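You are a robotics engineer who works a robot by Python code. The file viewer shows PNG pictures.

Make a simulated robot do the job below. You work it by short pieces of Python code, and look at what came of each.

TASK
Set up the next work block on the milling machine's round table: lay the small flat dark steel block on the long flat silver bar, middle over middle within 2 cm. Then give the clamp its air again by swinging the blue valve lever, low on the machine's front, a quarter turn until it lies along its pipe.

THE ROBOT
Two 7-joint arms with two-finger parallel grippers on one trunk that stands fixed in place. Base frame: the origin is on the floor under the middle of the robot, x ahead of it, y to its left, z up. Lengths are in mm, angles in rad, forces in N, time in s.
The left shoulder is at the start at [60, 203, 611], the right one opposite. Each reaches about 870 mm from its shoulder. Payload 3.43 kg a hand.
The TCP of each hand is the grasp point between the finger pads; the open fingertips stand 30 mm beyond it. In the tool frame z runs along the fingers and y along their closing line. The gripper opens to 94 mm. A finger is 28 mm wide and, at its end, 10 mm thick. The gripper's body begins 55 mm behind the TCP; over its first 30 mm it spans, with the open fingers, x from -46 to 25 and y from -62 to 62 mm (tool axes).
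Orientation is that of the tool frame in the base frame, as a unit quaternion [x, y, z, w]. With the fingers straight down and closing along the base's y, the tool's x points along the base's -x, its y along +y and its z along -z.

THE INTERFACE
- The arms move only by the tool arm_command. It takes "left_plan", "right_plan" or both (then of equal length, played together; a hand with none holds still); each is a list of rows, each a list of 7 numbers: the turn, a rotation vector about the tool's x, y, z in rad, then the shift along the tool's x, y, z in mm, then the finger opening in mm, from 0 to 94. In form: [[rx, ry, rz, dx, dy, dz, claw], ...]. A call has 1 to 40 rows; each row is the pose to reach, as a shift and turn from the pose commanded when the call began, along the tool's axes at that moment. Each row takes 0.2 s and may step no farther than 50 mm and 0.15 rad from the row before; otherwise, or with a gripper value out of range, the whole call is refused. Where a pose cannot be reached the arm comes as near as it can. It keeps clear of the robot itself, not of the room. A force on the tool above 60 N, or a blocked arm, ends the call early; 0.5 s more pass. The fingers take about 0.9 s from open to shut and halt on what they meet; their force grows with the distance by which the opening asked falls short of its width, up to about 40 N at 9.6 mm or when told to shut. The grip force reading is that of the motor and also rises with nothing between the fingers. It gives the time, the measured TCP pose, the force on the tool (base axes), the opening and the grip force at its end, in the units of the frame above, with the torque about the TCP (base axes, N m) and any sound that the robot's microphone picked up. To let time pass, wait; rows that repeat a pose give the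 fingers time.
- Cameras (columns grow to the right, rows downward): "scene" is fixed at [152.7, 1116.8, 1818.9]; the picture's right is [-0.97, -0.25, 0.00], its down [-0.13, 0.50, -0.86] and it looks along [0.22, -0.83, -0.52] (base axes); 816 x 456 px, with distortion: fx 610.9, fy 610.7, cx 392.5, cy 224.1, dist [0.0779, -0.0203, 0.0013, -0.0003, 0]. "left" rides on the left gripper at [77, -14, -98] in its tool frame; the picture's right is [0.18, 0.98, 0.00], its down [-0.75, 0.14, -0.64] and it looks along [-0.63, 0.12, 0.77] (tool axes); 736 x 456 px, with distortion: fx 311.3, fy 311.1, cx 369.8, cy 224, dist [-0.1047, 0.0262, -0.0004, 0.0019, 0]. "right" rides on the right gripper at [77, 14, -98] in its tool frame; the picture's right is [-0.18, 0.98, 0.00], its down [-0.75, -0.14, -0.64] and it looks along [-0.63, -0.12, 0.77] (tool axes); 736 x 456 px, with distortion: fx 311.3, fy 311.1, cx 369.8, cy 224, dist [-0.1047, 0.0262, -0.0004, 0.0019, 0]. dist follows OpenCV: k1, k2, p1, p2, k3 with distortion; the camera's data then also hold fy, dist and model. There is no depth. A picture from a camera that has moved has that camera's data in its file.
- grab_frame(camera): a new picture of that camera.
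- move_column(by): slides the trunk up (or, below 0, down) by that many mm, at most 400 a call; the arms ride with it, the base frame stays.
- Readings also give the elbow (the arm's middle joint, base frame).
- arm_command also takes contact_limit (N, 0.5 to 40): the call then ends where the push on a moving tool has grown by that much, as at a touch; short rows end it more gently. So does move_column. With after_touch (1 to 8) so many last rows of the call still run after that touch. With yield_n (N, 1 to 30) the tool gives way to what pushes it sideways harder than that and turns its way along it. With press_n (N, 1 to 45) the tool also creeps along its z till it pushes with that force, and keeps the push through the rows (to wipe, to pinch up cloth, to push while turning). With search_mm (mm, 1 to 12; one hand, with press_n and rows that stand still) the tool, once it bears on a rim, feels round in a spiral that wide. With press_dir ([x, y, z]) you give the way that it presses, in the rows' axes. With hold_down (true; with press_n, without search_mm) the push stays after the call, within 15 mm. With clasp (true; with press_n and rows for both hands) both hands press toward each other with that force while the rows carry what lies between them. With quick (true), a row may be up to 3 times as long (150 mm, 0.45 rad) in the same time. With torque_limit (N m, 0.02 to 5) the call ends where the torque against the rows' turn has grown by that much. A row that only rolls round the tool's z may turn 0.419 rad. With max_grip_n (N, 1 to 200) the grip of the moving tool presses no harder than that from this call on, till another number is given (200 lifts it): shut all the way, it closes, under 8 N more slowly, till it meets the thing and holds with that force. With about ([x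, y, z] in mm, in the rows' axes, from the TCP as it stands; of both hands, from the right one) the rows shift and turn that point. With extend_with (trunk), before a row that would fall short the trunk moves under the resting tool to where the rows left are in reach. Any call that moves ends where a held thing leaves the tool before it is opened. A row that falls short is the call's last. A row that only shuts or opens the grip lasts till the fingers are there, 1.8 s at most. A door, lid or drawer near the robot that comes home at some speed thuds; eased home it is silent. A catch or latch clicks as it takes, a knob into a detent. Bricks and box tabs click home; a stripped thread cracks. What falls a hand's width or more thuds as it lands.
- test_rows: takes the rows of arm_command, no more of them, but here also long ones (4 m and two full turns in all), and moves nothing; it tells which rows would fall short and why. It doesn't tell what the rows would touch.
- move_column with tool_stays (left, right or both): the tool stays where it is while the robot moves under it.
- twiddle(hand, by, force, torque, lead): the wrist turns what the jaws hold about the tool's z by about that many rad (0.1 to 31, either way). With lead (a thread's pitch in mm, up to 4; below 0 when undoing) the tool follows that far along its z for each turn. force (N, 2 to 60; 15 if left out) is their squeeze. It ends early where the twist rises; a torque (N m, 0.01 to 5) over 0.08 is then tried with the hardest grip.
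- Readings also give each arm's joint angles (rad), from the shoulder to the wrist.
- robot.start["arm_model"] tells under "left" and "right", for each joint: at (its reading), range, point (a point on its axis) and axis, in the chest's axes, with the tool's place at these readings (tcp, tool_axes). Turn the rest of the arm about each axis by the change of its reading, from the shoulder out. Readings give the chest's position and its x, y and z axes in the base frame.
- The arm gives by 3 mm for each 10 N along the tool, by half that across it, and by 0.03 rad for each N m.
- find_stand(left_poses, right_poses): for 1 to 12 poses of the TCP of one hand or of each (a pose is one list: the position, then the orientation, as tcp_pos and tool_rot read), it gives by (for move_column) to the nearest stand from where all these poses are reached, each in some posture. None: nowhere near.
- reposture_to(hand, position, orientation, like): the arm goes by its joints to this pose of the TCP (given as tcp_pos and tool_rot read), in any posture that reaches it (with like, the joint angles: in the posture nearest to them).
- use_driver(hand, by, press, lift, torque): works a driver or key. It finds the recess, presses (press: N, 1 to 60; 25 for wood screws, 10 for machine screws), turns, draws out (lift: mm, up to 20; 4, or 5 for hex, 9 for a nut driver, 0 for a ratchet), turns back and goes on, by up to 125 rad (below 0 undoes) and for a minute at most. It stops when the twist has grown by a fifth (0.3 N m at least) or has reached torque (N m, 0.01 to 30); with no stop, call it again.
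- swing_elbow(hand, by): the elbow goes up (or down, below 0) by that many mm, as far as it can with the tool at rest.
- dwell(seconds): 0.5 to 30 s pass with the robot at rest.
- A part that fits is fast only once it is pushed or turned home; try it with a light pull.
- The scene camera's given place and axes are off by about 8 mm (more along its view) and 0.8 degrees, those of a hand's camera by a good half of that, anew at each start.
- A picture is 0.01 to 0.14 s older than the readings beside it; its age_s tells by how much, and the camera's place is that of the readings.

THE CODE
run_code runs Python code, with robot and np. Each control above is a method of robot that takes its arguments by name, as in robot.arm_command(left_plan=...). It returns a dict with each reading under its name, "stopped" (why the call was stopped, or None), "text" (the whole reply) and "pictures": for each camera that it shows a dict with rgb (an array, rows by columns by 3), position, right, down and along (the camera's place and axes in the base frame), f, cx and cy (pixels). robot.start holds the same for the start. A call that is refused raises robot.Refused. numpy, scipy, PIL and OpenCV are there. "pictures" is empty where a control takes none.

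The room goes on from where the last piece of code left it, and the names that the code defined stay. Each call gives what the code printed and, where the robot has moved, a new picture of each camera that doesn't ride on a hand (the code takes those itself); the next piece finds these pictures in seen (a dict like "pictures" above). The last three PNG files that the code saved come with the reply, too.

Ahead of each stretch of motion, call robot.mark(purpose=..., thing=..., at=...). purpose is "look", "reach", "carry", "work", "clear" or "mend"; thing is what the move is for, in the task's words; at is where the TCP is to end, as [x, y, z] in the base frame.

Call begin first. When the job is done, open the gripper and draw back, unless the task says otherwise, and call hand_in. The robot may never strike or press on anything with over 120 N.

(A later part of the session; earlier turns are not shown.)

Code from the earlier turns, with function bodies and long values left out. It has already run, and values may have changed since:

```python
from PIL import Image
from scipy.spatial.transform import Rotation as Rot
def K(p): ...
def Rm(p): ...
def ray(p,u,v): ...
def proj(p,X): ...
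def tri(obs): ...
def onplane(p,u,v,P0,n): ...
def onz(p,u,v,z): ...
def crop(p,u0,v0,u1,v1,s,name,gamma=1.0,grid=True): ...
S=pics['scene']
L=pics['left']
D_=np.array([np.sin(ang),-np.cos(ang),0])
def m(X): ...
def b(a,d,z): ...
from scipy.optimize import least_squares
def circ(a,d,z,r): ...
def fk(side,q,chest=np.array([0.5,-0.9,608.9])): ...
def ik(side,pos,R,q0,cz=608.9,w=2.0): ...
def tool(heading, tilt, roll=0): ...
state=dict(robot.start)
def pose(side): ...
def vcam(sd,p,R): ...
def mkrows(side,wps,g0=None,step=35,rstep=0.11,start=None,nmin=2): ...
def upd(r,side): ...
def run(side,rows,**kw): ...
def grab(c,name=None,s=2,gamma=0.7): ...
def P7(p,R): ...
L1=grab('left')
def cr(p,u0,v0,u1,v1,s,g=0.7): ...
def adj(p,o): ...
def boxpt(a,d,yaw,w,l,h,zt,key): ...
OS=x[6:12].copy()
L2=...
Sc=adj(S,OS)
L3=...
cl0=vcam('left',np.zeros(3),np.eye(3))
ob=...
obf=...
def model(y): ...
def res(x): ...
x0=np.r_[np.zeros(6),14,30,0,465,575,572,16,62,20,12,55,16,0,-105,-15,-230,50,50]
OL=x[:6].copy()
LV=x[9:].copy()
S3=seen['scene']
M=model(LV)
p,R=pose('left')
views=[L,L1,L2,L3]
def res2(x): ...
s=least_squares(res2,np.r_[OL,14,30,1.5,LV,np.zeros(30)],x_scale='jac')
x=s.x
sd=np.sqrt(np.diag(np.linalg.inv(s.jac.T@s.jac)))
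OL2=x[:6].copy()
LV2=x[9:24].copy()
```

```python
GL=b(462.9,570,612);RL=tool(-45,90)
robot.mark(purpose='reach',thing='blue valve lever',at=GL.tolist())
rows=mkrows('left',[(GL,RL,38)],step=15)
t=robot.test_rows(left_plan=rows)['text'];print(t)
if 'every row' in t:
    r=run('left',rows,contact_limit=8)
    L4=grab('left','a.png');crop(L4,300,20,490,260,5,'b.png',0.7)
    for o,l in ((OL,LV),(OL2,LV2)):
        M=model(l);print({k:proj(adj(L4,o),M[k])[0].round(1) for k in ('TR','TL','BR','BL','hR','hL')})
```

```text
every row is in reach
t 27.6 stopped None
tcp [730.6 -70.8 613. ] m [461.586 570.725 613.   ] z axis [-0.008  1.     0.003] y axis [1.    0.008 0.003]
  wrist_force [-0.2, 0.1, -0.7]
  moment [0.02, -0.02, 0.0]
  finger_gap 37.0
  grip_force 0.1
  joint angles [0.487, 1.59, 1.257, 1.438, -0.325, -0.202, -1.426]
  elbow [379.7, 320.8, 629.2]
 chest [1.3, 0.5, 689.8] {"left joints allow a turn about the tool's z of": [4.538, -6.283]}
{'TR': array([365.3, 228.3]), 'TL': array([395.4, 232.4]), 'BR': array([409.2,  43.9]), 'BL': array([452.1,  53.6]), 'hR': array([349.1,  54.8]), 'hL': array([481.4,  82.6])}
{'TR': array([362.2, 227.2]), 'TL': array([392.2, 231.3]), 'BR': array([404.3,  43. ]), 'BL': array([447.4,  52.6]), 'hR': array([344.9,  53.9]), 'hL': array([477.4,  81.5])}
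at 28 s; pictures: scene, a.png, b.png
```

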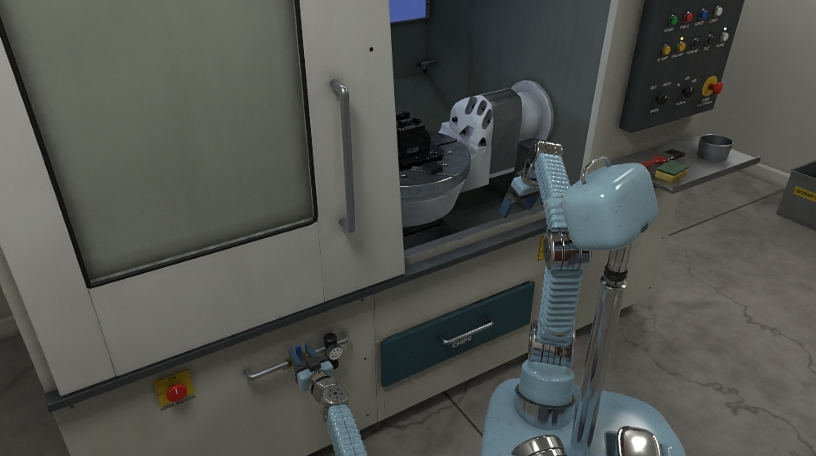

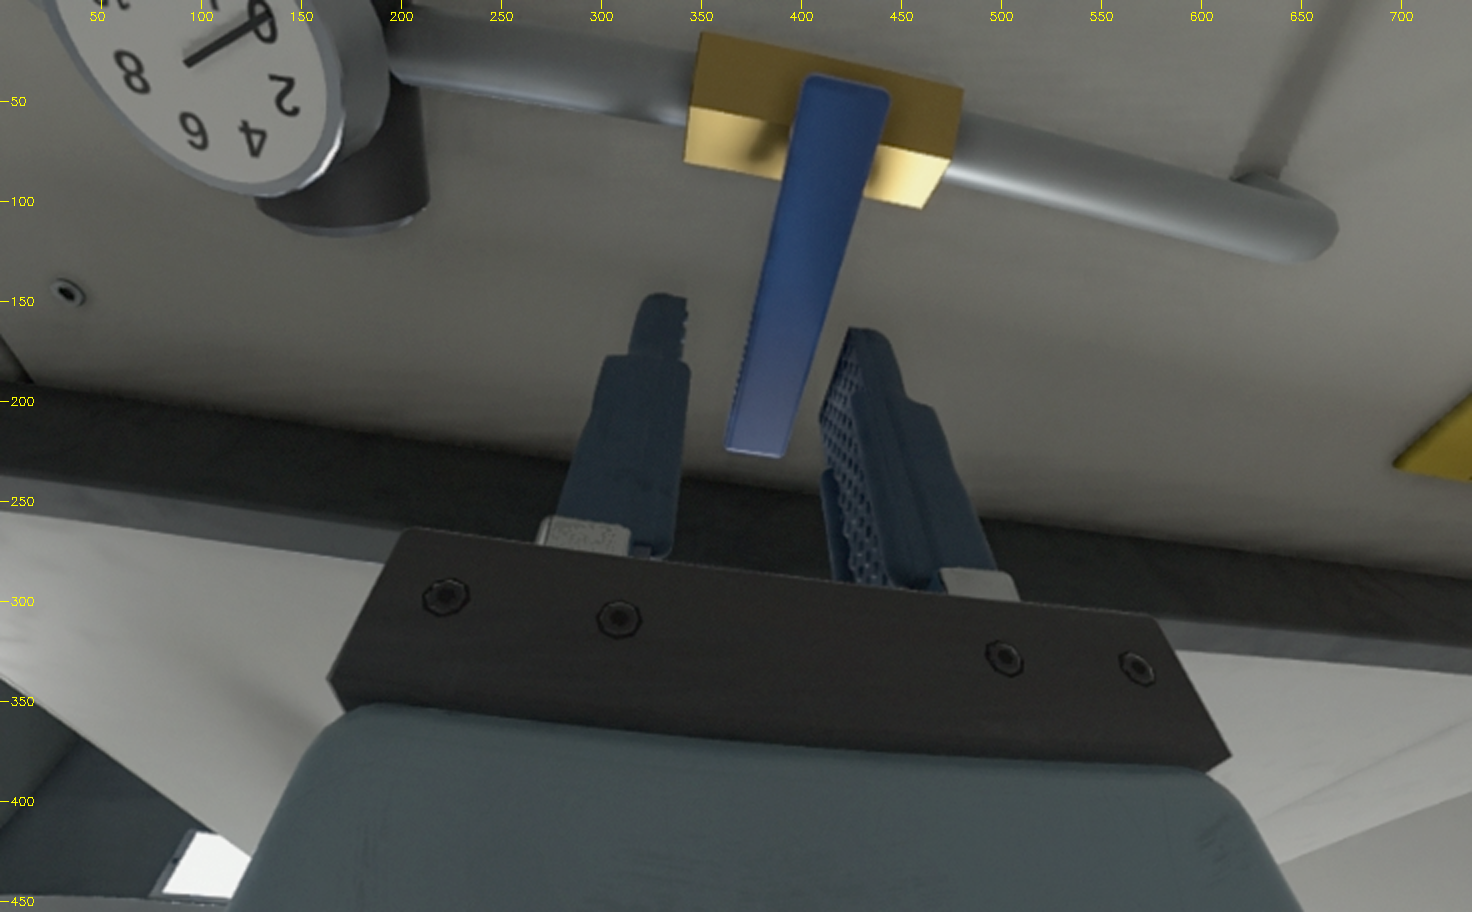

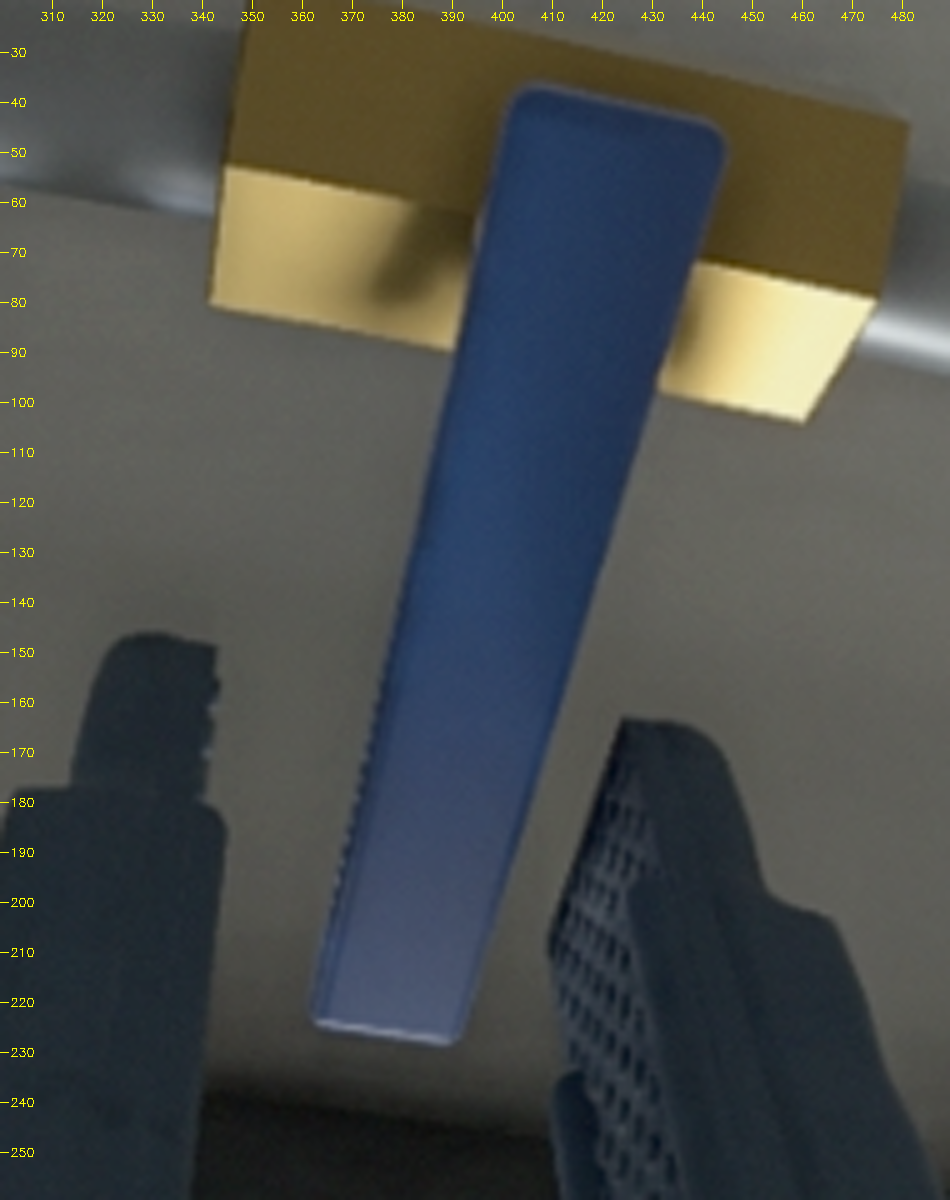

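```python
r=run('left',[[0,0,0,0,0,0,0]])
L5=grab('left','b.png')
p,R=pose('left');PV=b(462.5,571,559.6);ab=R.T@(PV-p);ab[2]=0;print(ab)
axis=R.T@RL[:,2]
endp=PV+Rot.from_rotvec(-np.pi/2*RL[:,2]).apply(p-PV)
if 11<state['left_finger_gap']<19:
    robot.mark(purpose='work',thing='blue valve lever',at=endp.tolist())
    rows=[[*map(float,-axis*a),0,0,0,0] for a in np.linspace(0,np.pi/2,19)[1:]]
    r=run('left',rows,about=ab.tolist(),torque_limit=0.8,contact_limit=22)
    L6=grab('left','a.png')
```

```text
t 28.4 stopped None
tcp [731.7 -67.7 613. ] m [464.568 569.337 613.   ] z axis [-0.005  1.     0.002] y axis [1.    0.005 0.002]
  wrist_force [3.4, 2.9, 0.3]
  moment [0.03, 0.13, -0.11]
  finger_gap 15.4
  grip_force 40.4
  joint angles [0.487, 1.588, 1.257, 1.435, -0.323, -0.201, -1.426]
  elbow [378.8, 318.1, 630.1]
 chest [1.5, 0.7, 689.8] {'left_mean force': [1.79, 1.24, 0.1], 'right_mean force': [0.12, 0.05, -0.25], "left joints allow a turn about the tool's z of": [4.538, -6.283]}
[53.398 -2.187  0.   ]
t 29.2 stopped stopped in row 2 (left hand): the torque grew by the amount asked; the commanded pose is now the measured one
tcp [732.  -67.5 613.4] m [464.921 569.411 613.4  ] z axis [-0.011  1.    -0.003] y axis [1.    0.011 0.   ]
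  wrist_force [-2.3, -0.4, 0.8]
  moment [0.22, -0.38, 0.03]
  finger_gap 15.4
  grip_force 40.6
  joint angles [0.485, 1.58, 1.25, 1.429, -0.323, -0.19, -1.412]
  elbow [378.6, 318.4, 631.1]
 chest [1.1, 0.6, 689.8] {"left joints allow a turn about the tool's z of": [4.538, -6.283], 'stopped in row 2 (left hand)': 'the torque grew by the amount asked; the commanded pose is now the measured one'}
at 29 s; pictures: scene, b.png, a.png
```

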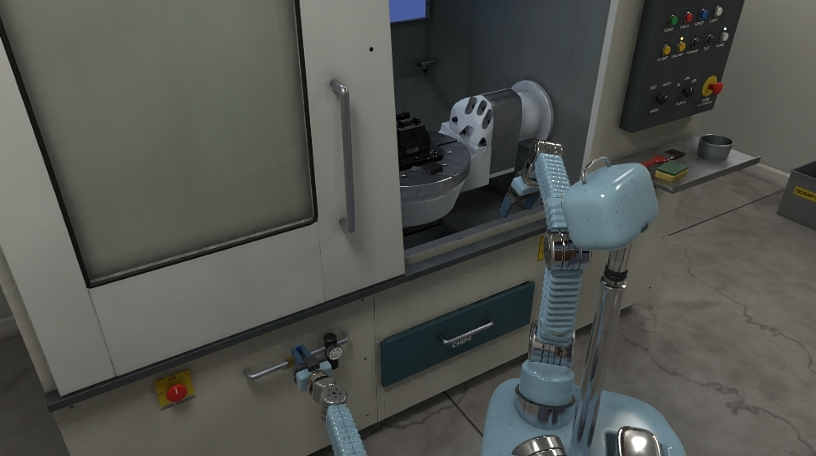

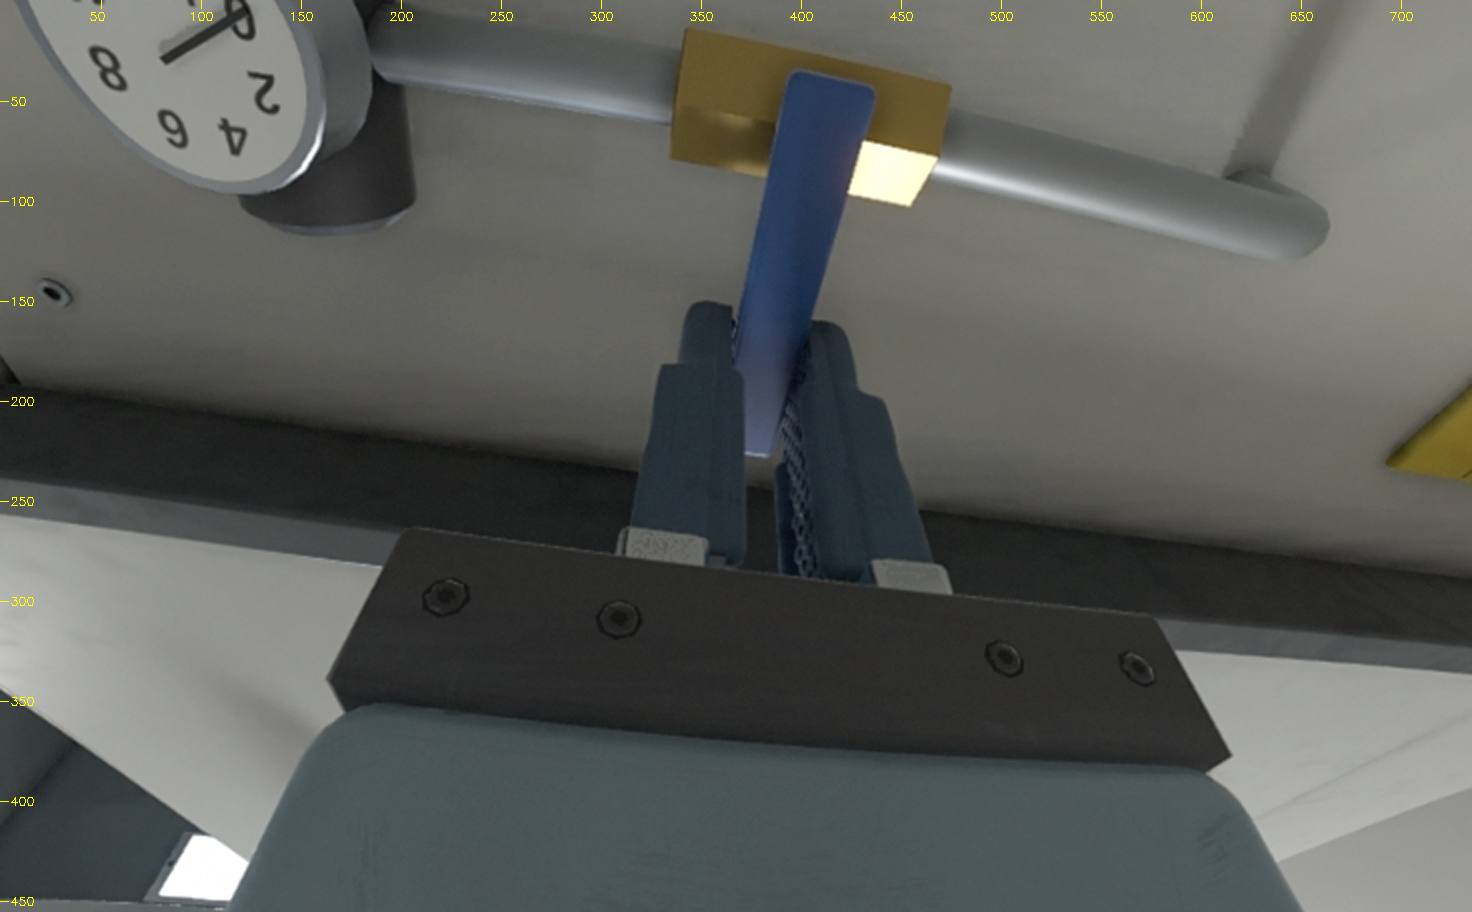

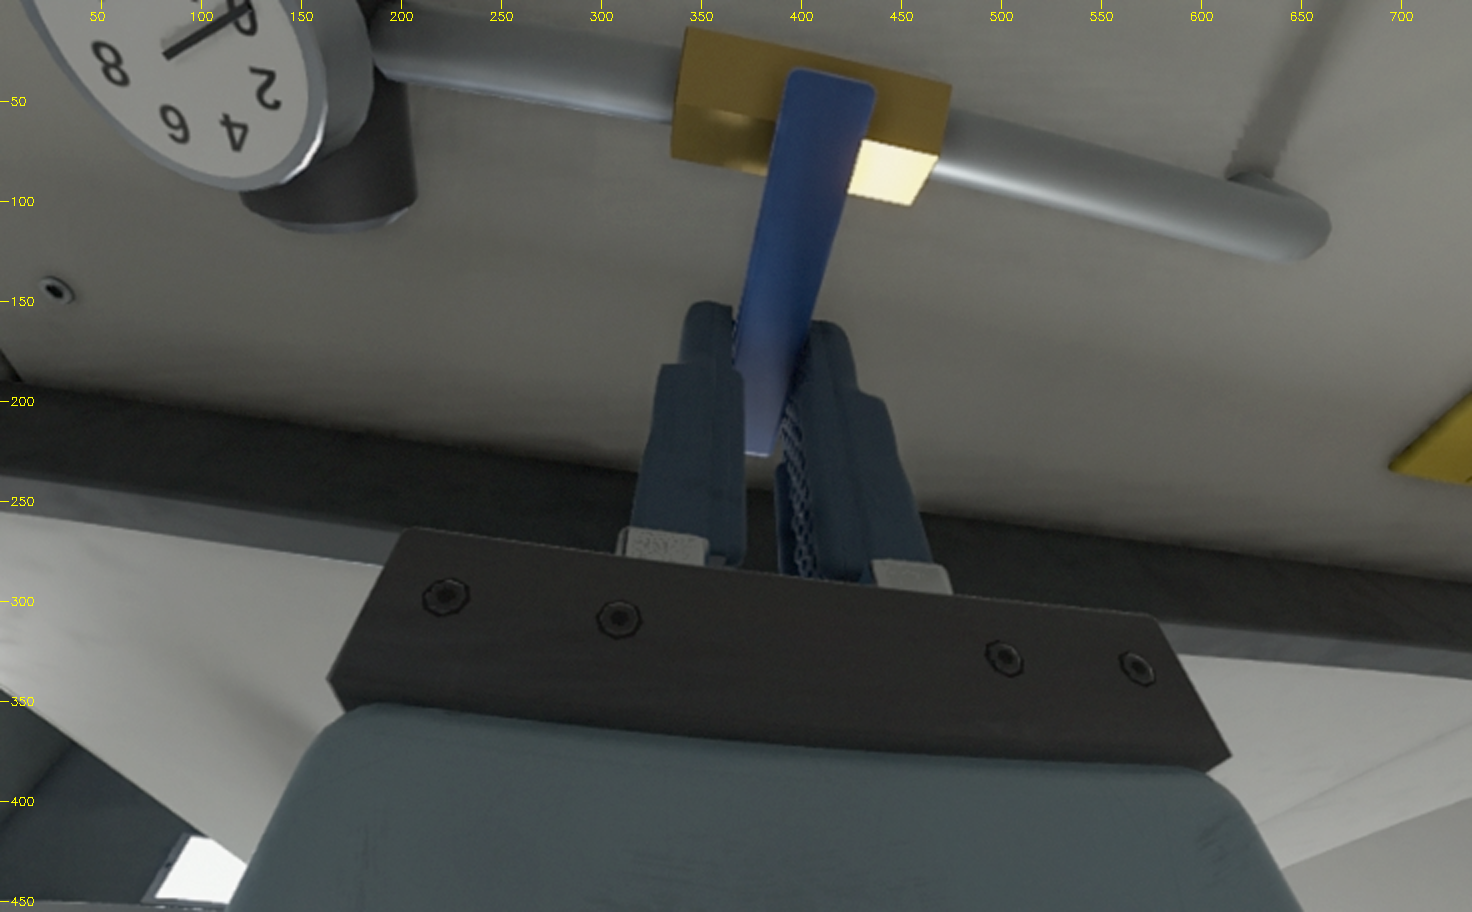

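```python
p,R=pose('left');PV=b(464.7,569.4,559.8);ab=R.T@(PV-p);ab[2]=0;print(ab)
axis=R.T@RL[:,2]
endp=PV+Rot.from_rotvec(np.pi/2*RL[:,2]).apply(p-PV)
robot.mark(purpose='work',thing='blue valve lever',at=endp.tolist())
rows=[[*map(float,axis*a),0,0,0,0] for a in np.linspace(0,np.pi/2,19)[1:]]
r=run('left',rows,about=ab.tolist(),torque_limit=1.2,contact_limit=22)
L7=grab('left','a.png')
print('turned',np.degrees(Rot.from_matrix(RL.T@pose('left')[1]).as_rotvec()))
```

```text
[53.6   -0.233  0.   ]
t 33.2 stopped None
tcp [ 694.6 -106.3  560.8] m [411.033 569.93  560.8  ] z axis [-0.008  1.     0.003] y axis [ 0.011 -0.003  1.   ]
  wrist_force [2.2, -1.1, 1.5]
  moment [-0.15, 0.04, 0.29]
  finger_gap 15.4
  grip_force 40.1
  joint angles [0.281, 1.386, 0.757, 1.511, -0.77, -0.585, -2.159]
  elbow [400.4, 282.4, 700.1]
 chest [1.2, 0.4, 689.8] {"left joints allow a turn about the tool's z of": [2.793, -6.283]}
turned [-0.184 -0.111 89.396]
at 33 s; pictures: scene, a.png
```

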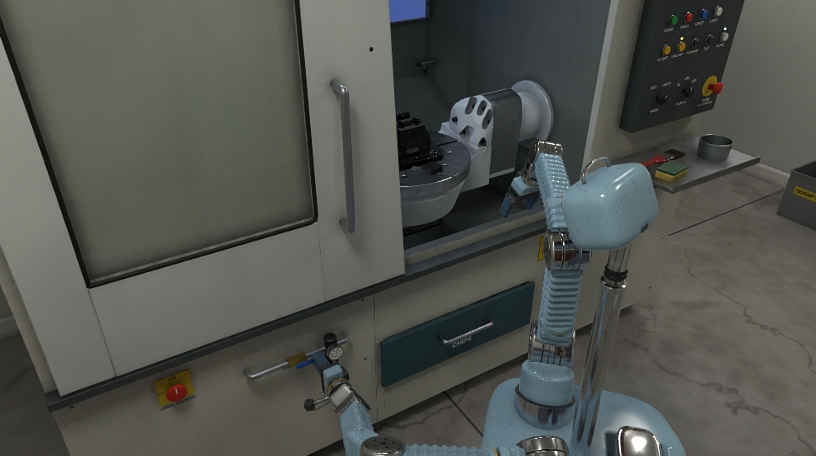

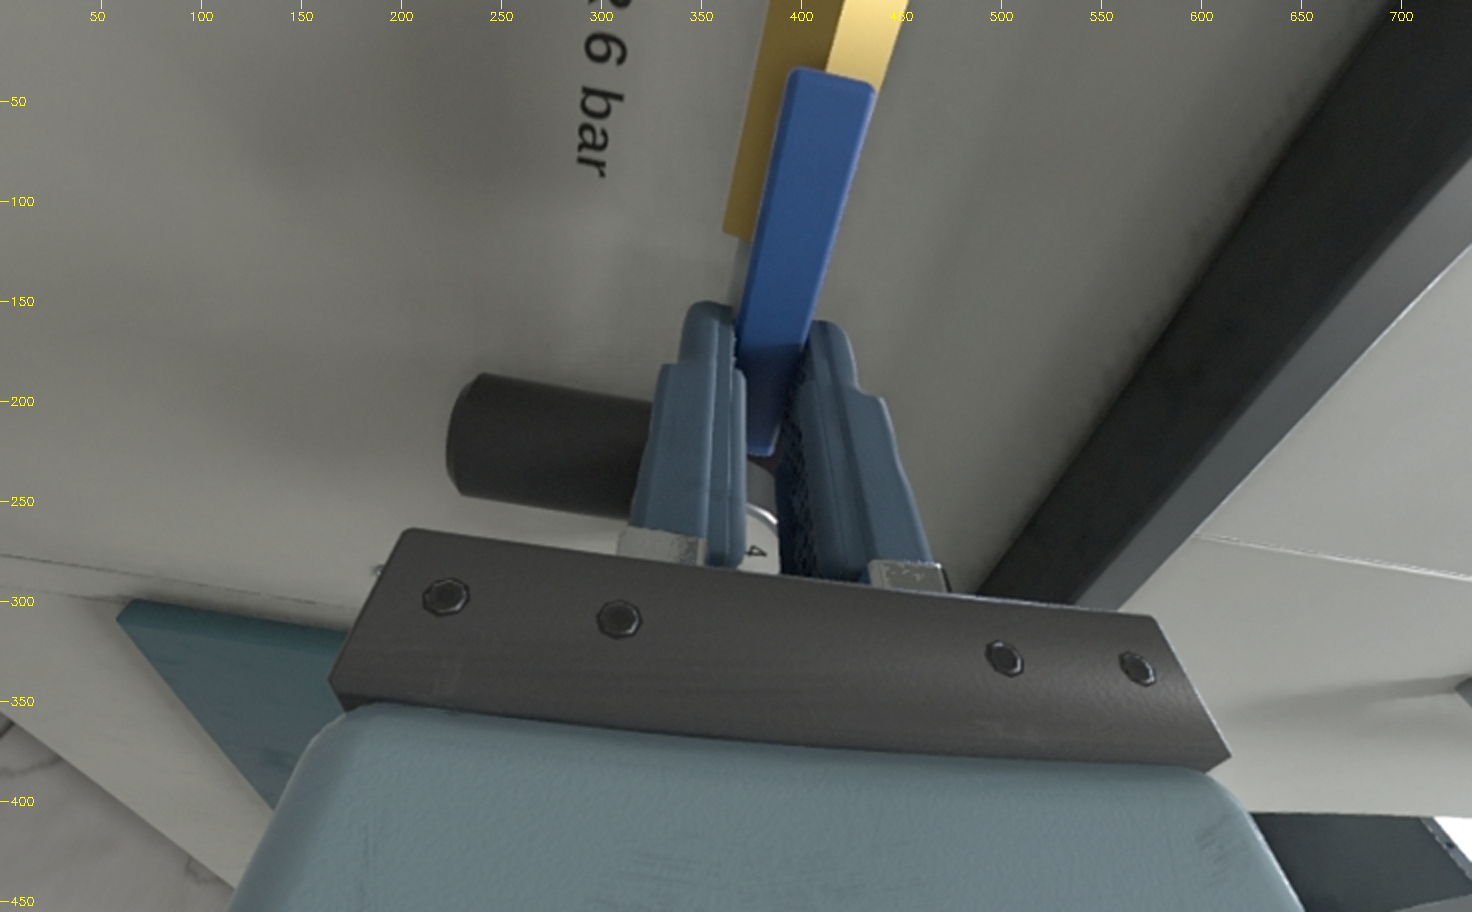

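```python
p,R=pose('left');E=b(440,410,580)
robot.mark(purpose='clear',thing='blue valve lever',at=E.tolist())
rows=[[0,0,0,0,0,0,42]]+mkrows('left',[(p-D_*45,R,54),(E,R,80)],g0=42,step=30)
t=robot.test_rows(left_plan=rows)['text'];print(t)
if 'every row' in t:
    r=run('left',rows)
    L8=grab('left');S8=grab('scene');R8=grab('right')
    Image.fromarray(np.rot90(L8['rgb'][0:260,200:560],1)).resize((780,1080),Image.LANCZOS).save('a.png')
    Image.fromarray(np.hstack([cr(S8,390,130,480,200,8),cr(S8,265,325,355,395,8)])).save('b.png')
    crop(R8,0,0,736,456,2,'c.png',0.7)
```

```text
every row is in reach
t 35.6 stopped None
tcp [599.4  24.2 580.6] m [437.386 410.56  580.6  ] z axis [-0.006  1.    -0.   ] y axis [0.008 0.    1.   ]
  wrist_force [-0.5, 0.3, 0.3]
  moment [0.02, 0.04, 0.0]
  finger_gap 79.6
  grip_force 0.1
  joint angles [0.641, 1.105, 0.759, 2.039, -0.852, -0.714, -2.155]
  elbow [332.0, 409.2, 755.6]
 chest [1.1, 0.8, 689.6] {"left joints allow a turn about the tool's z of": [2.793, -6.283]}
at 36 s; pictures: scene, a.png, b.png, c.png
```

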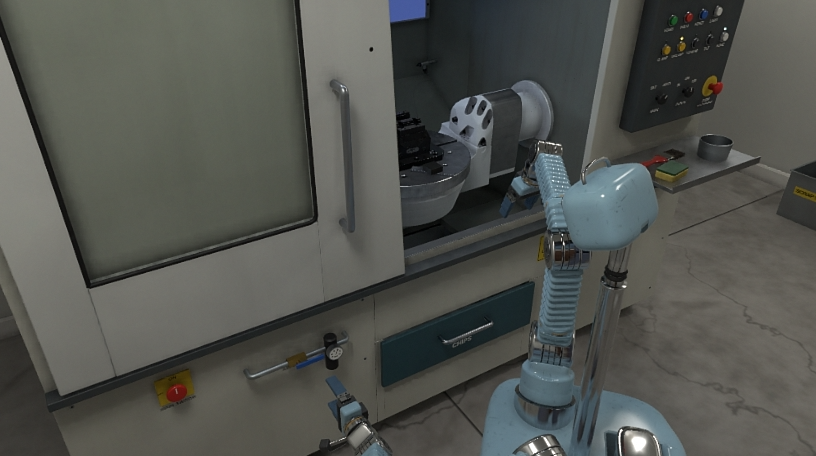

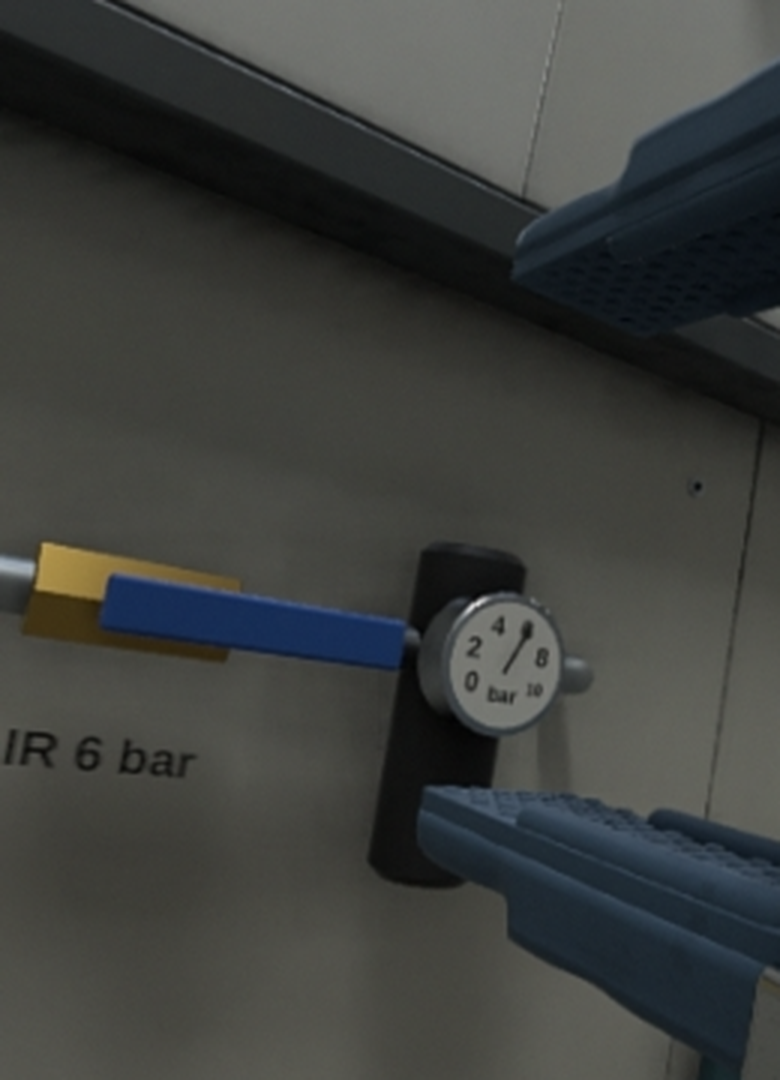

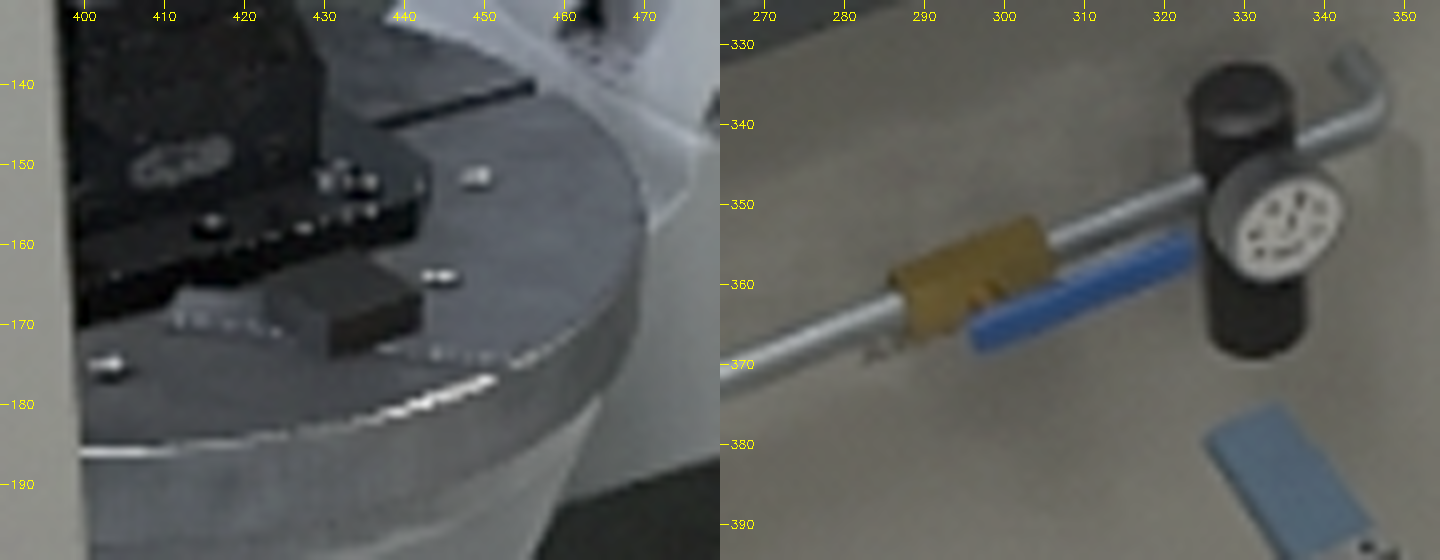

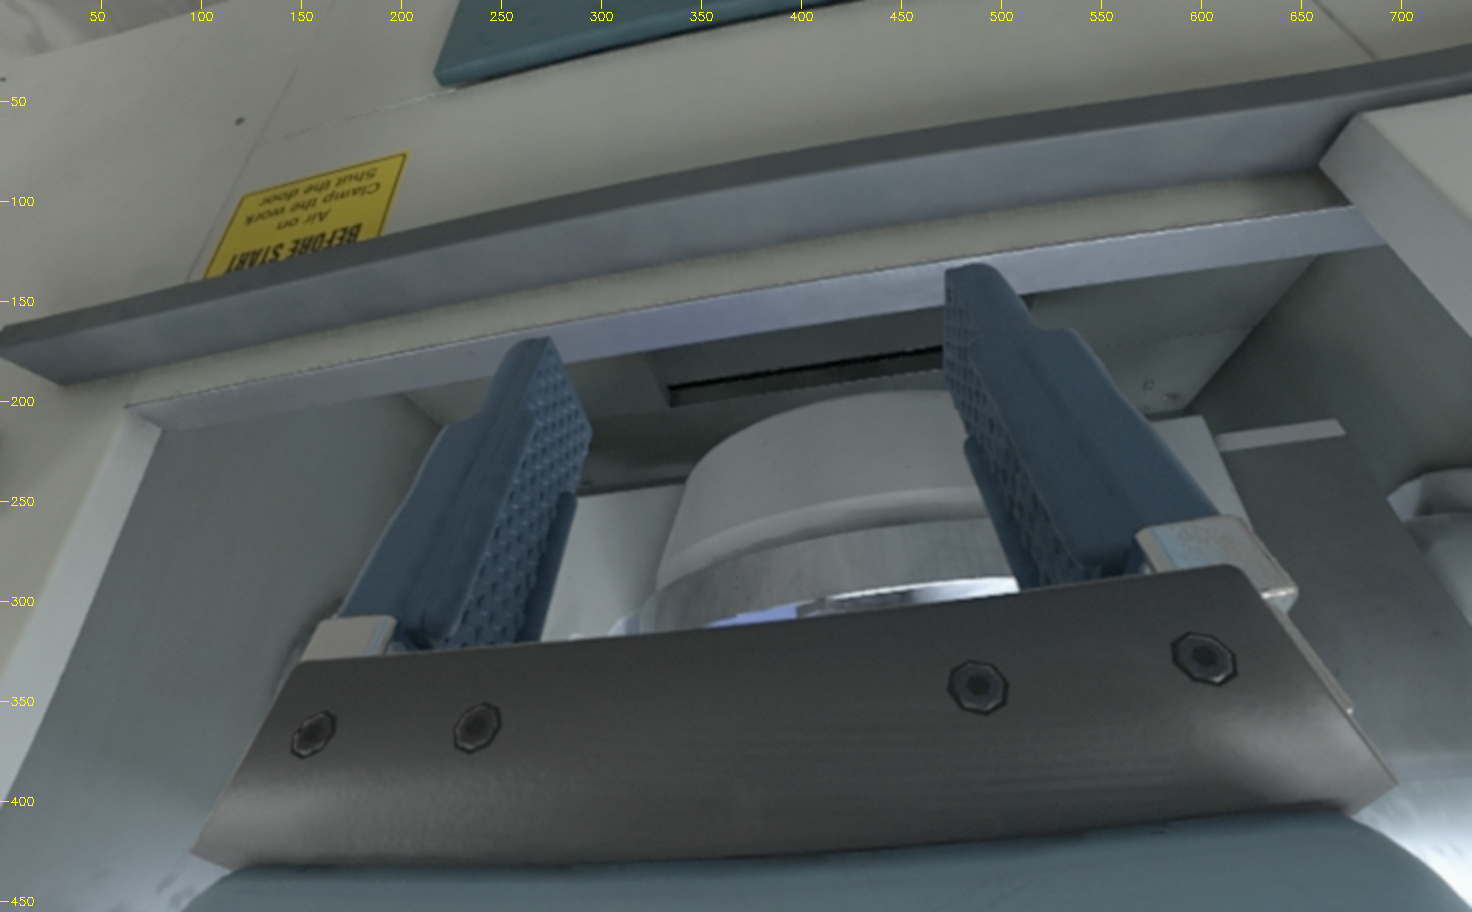

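Request:
hand_in()

```text
Handed in.
```

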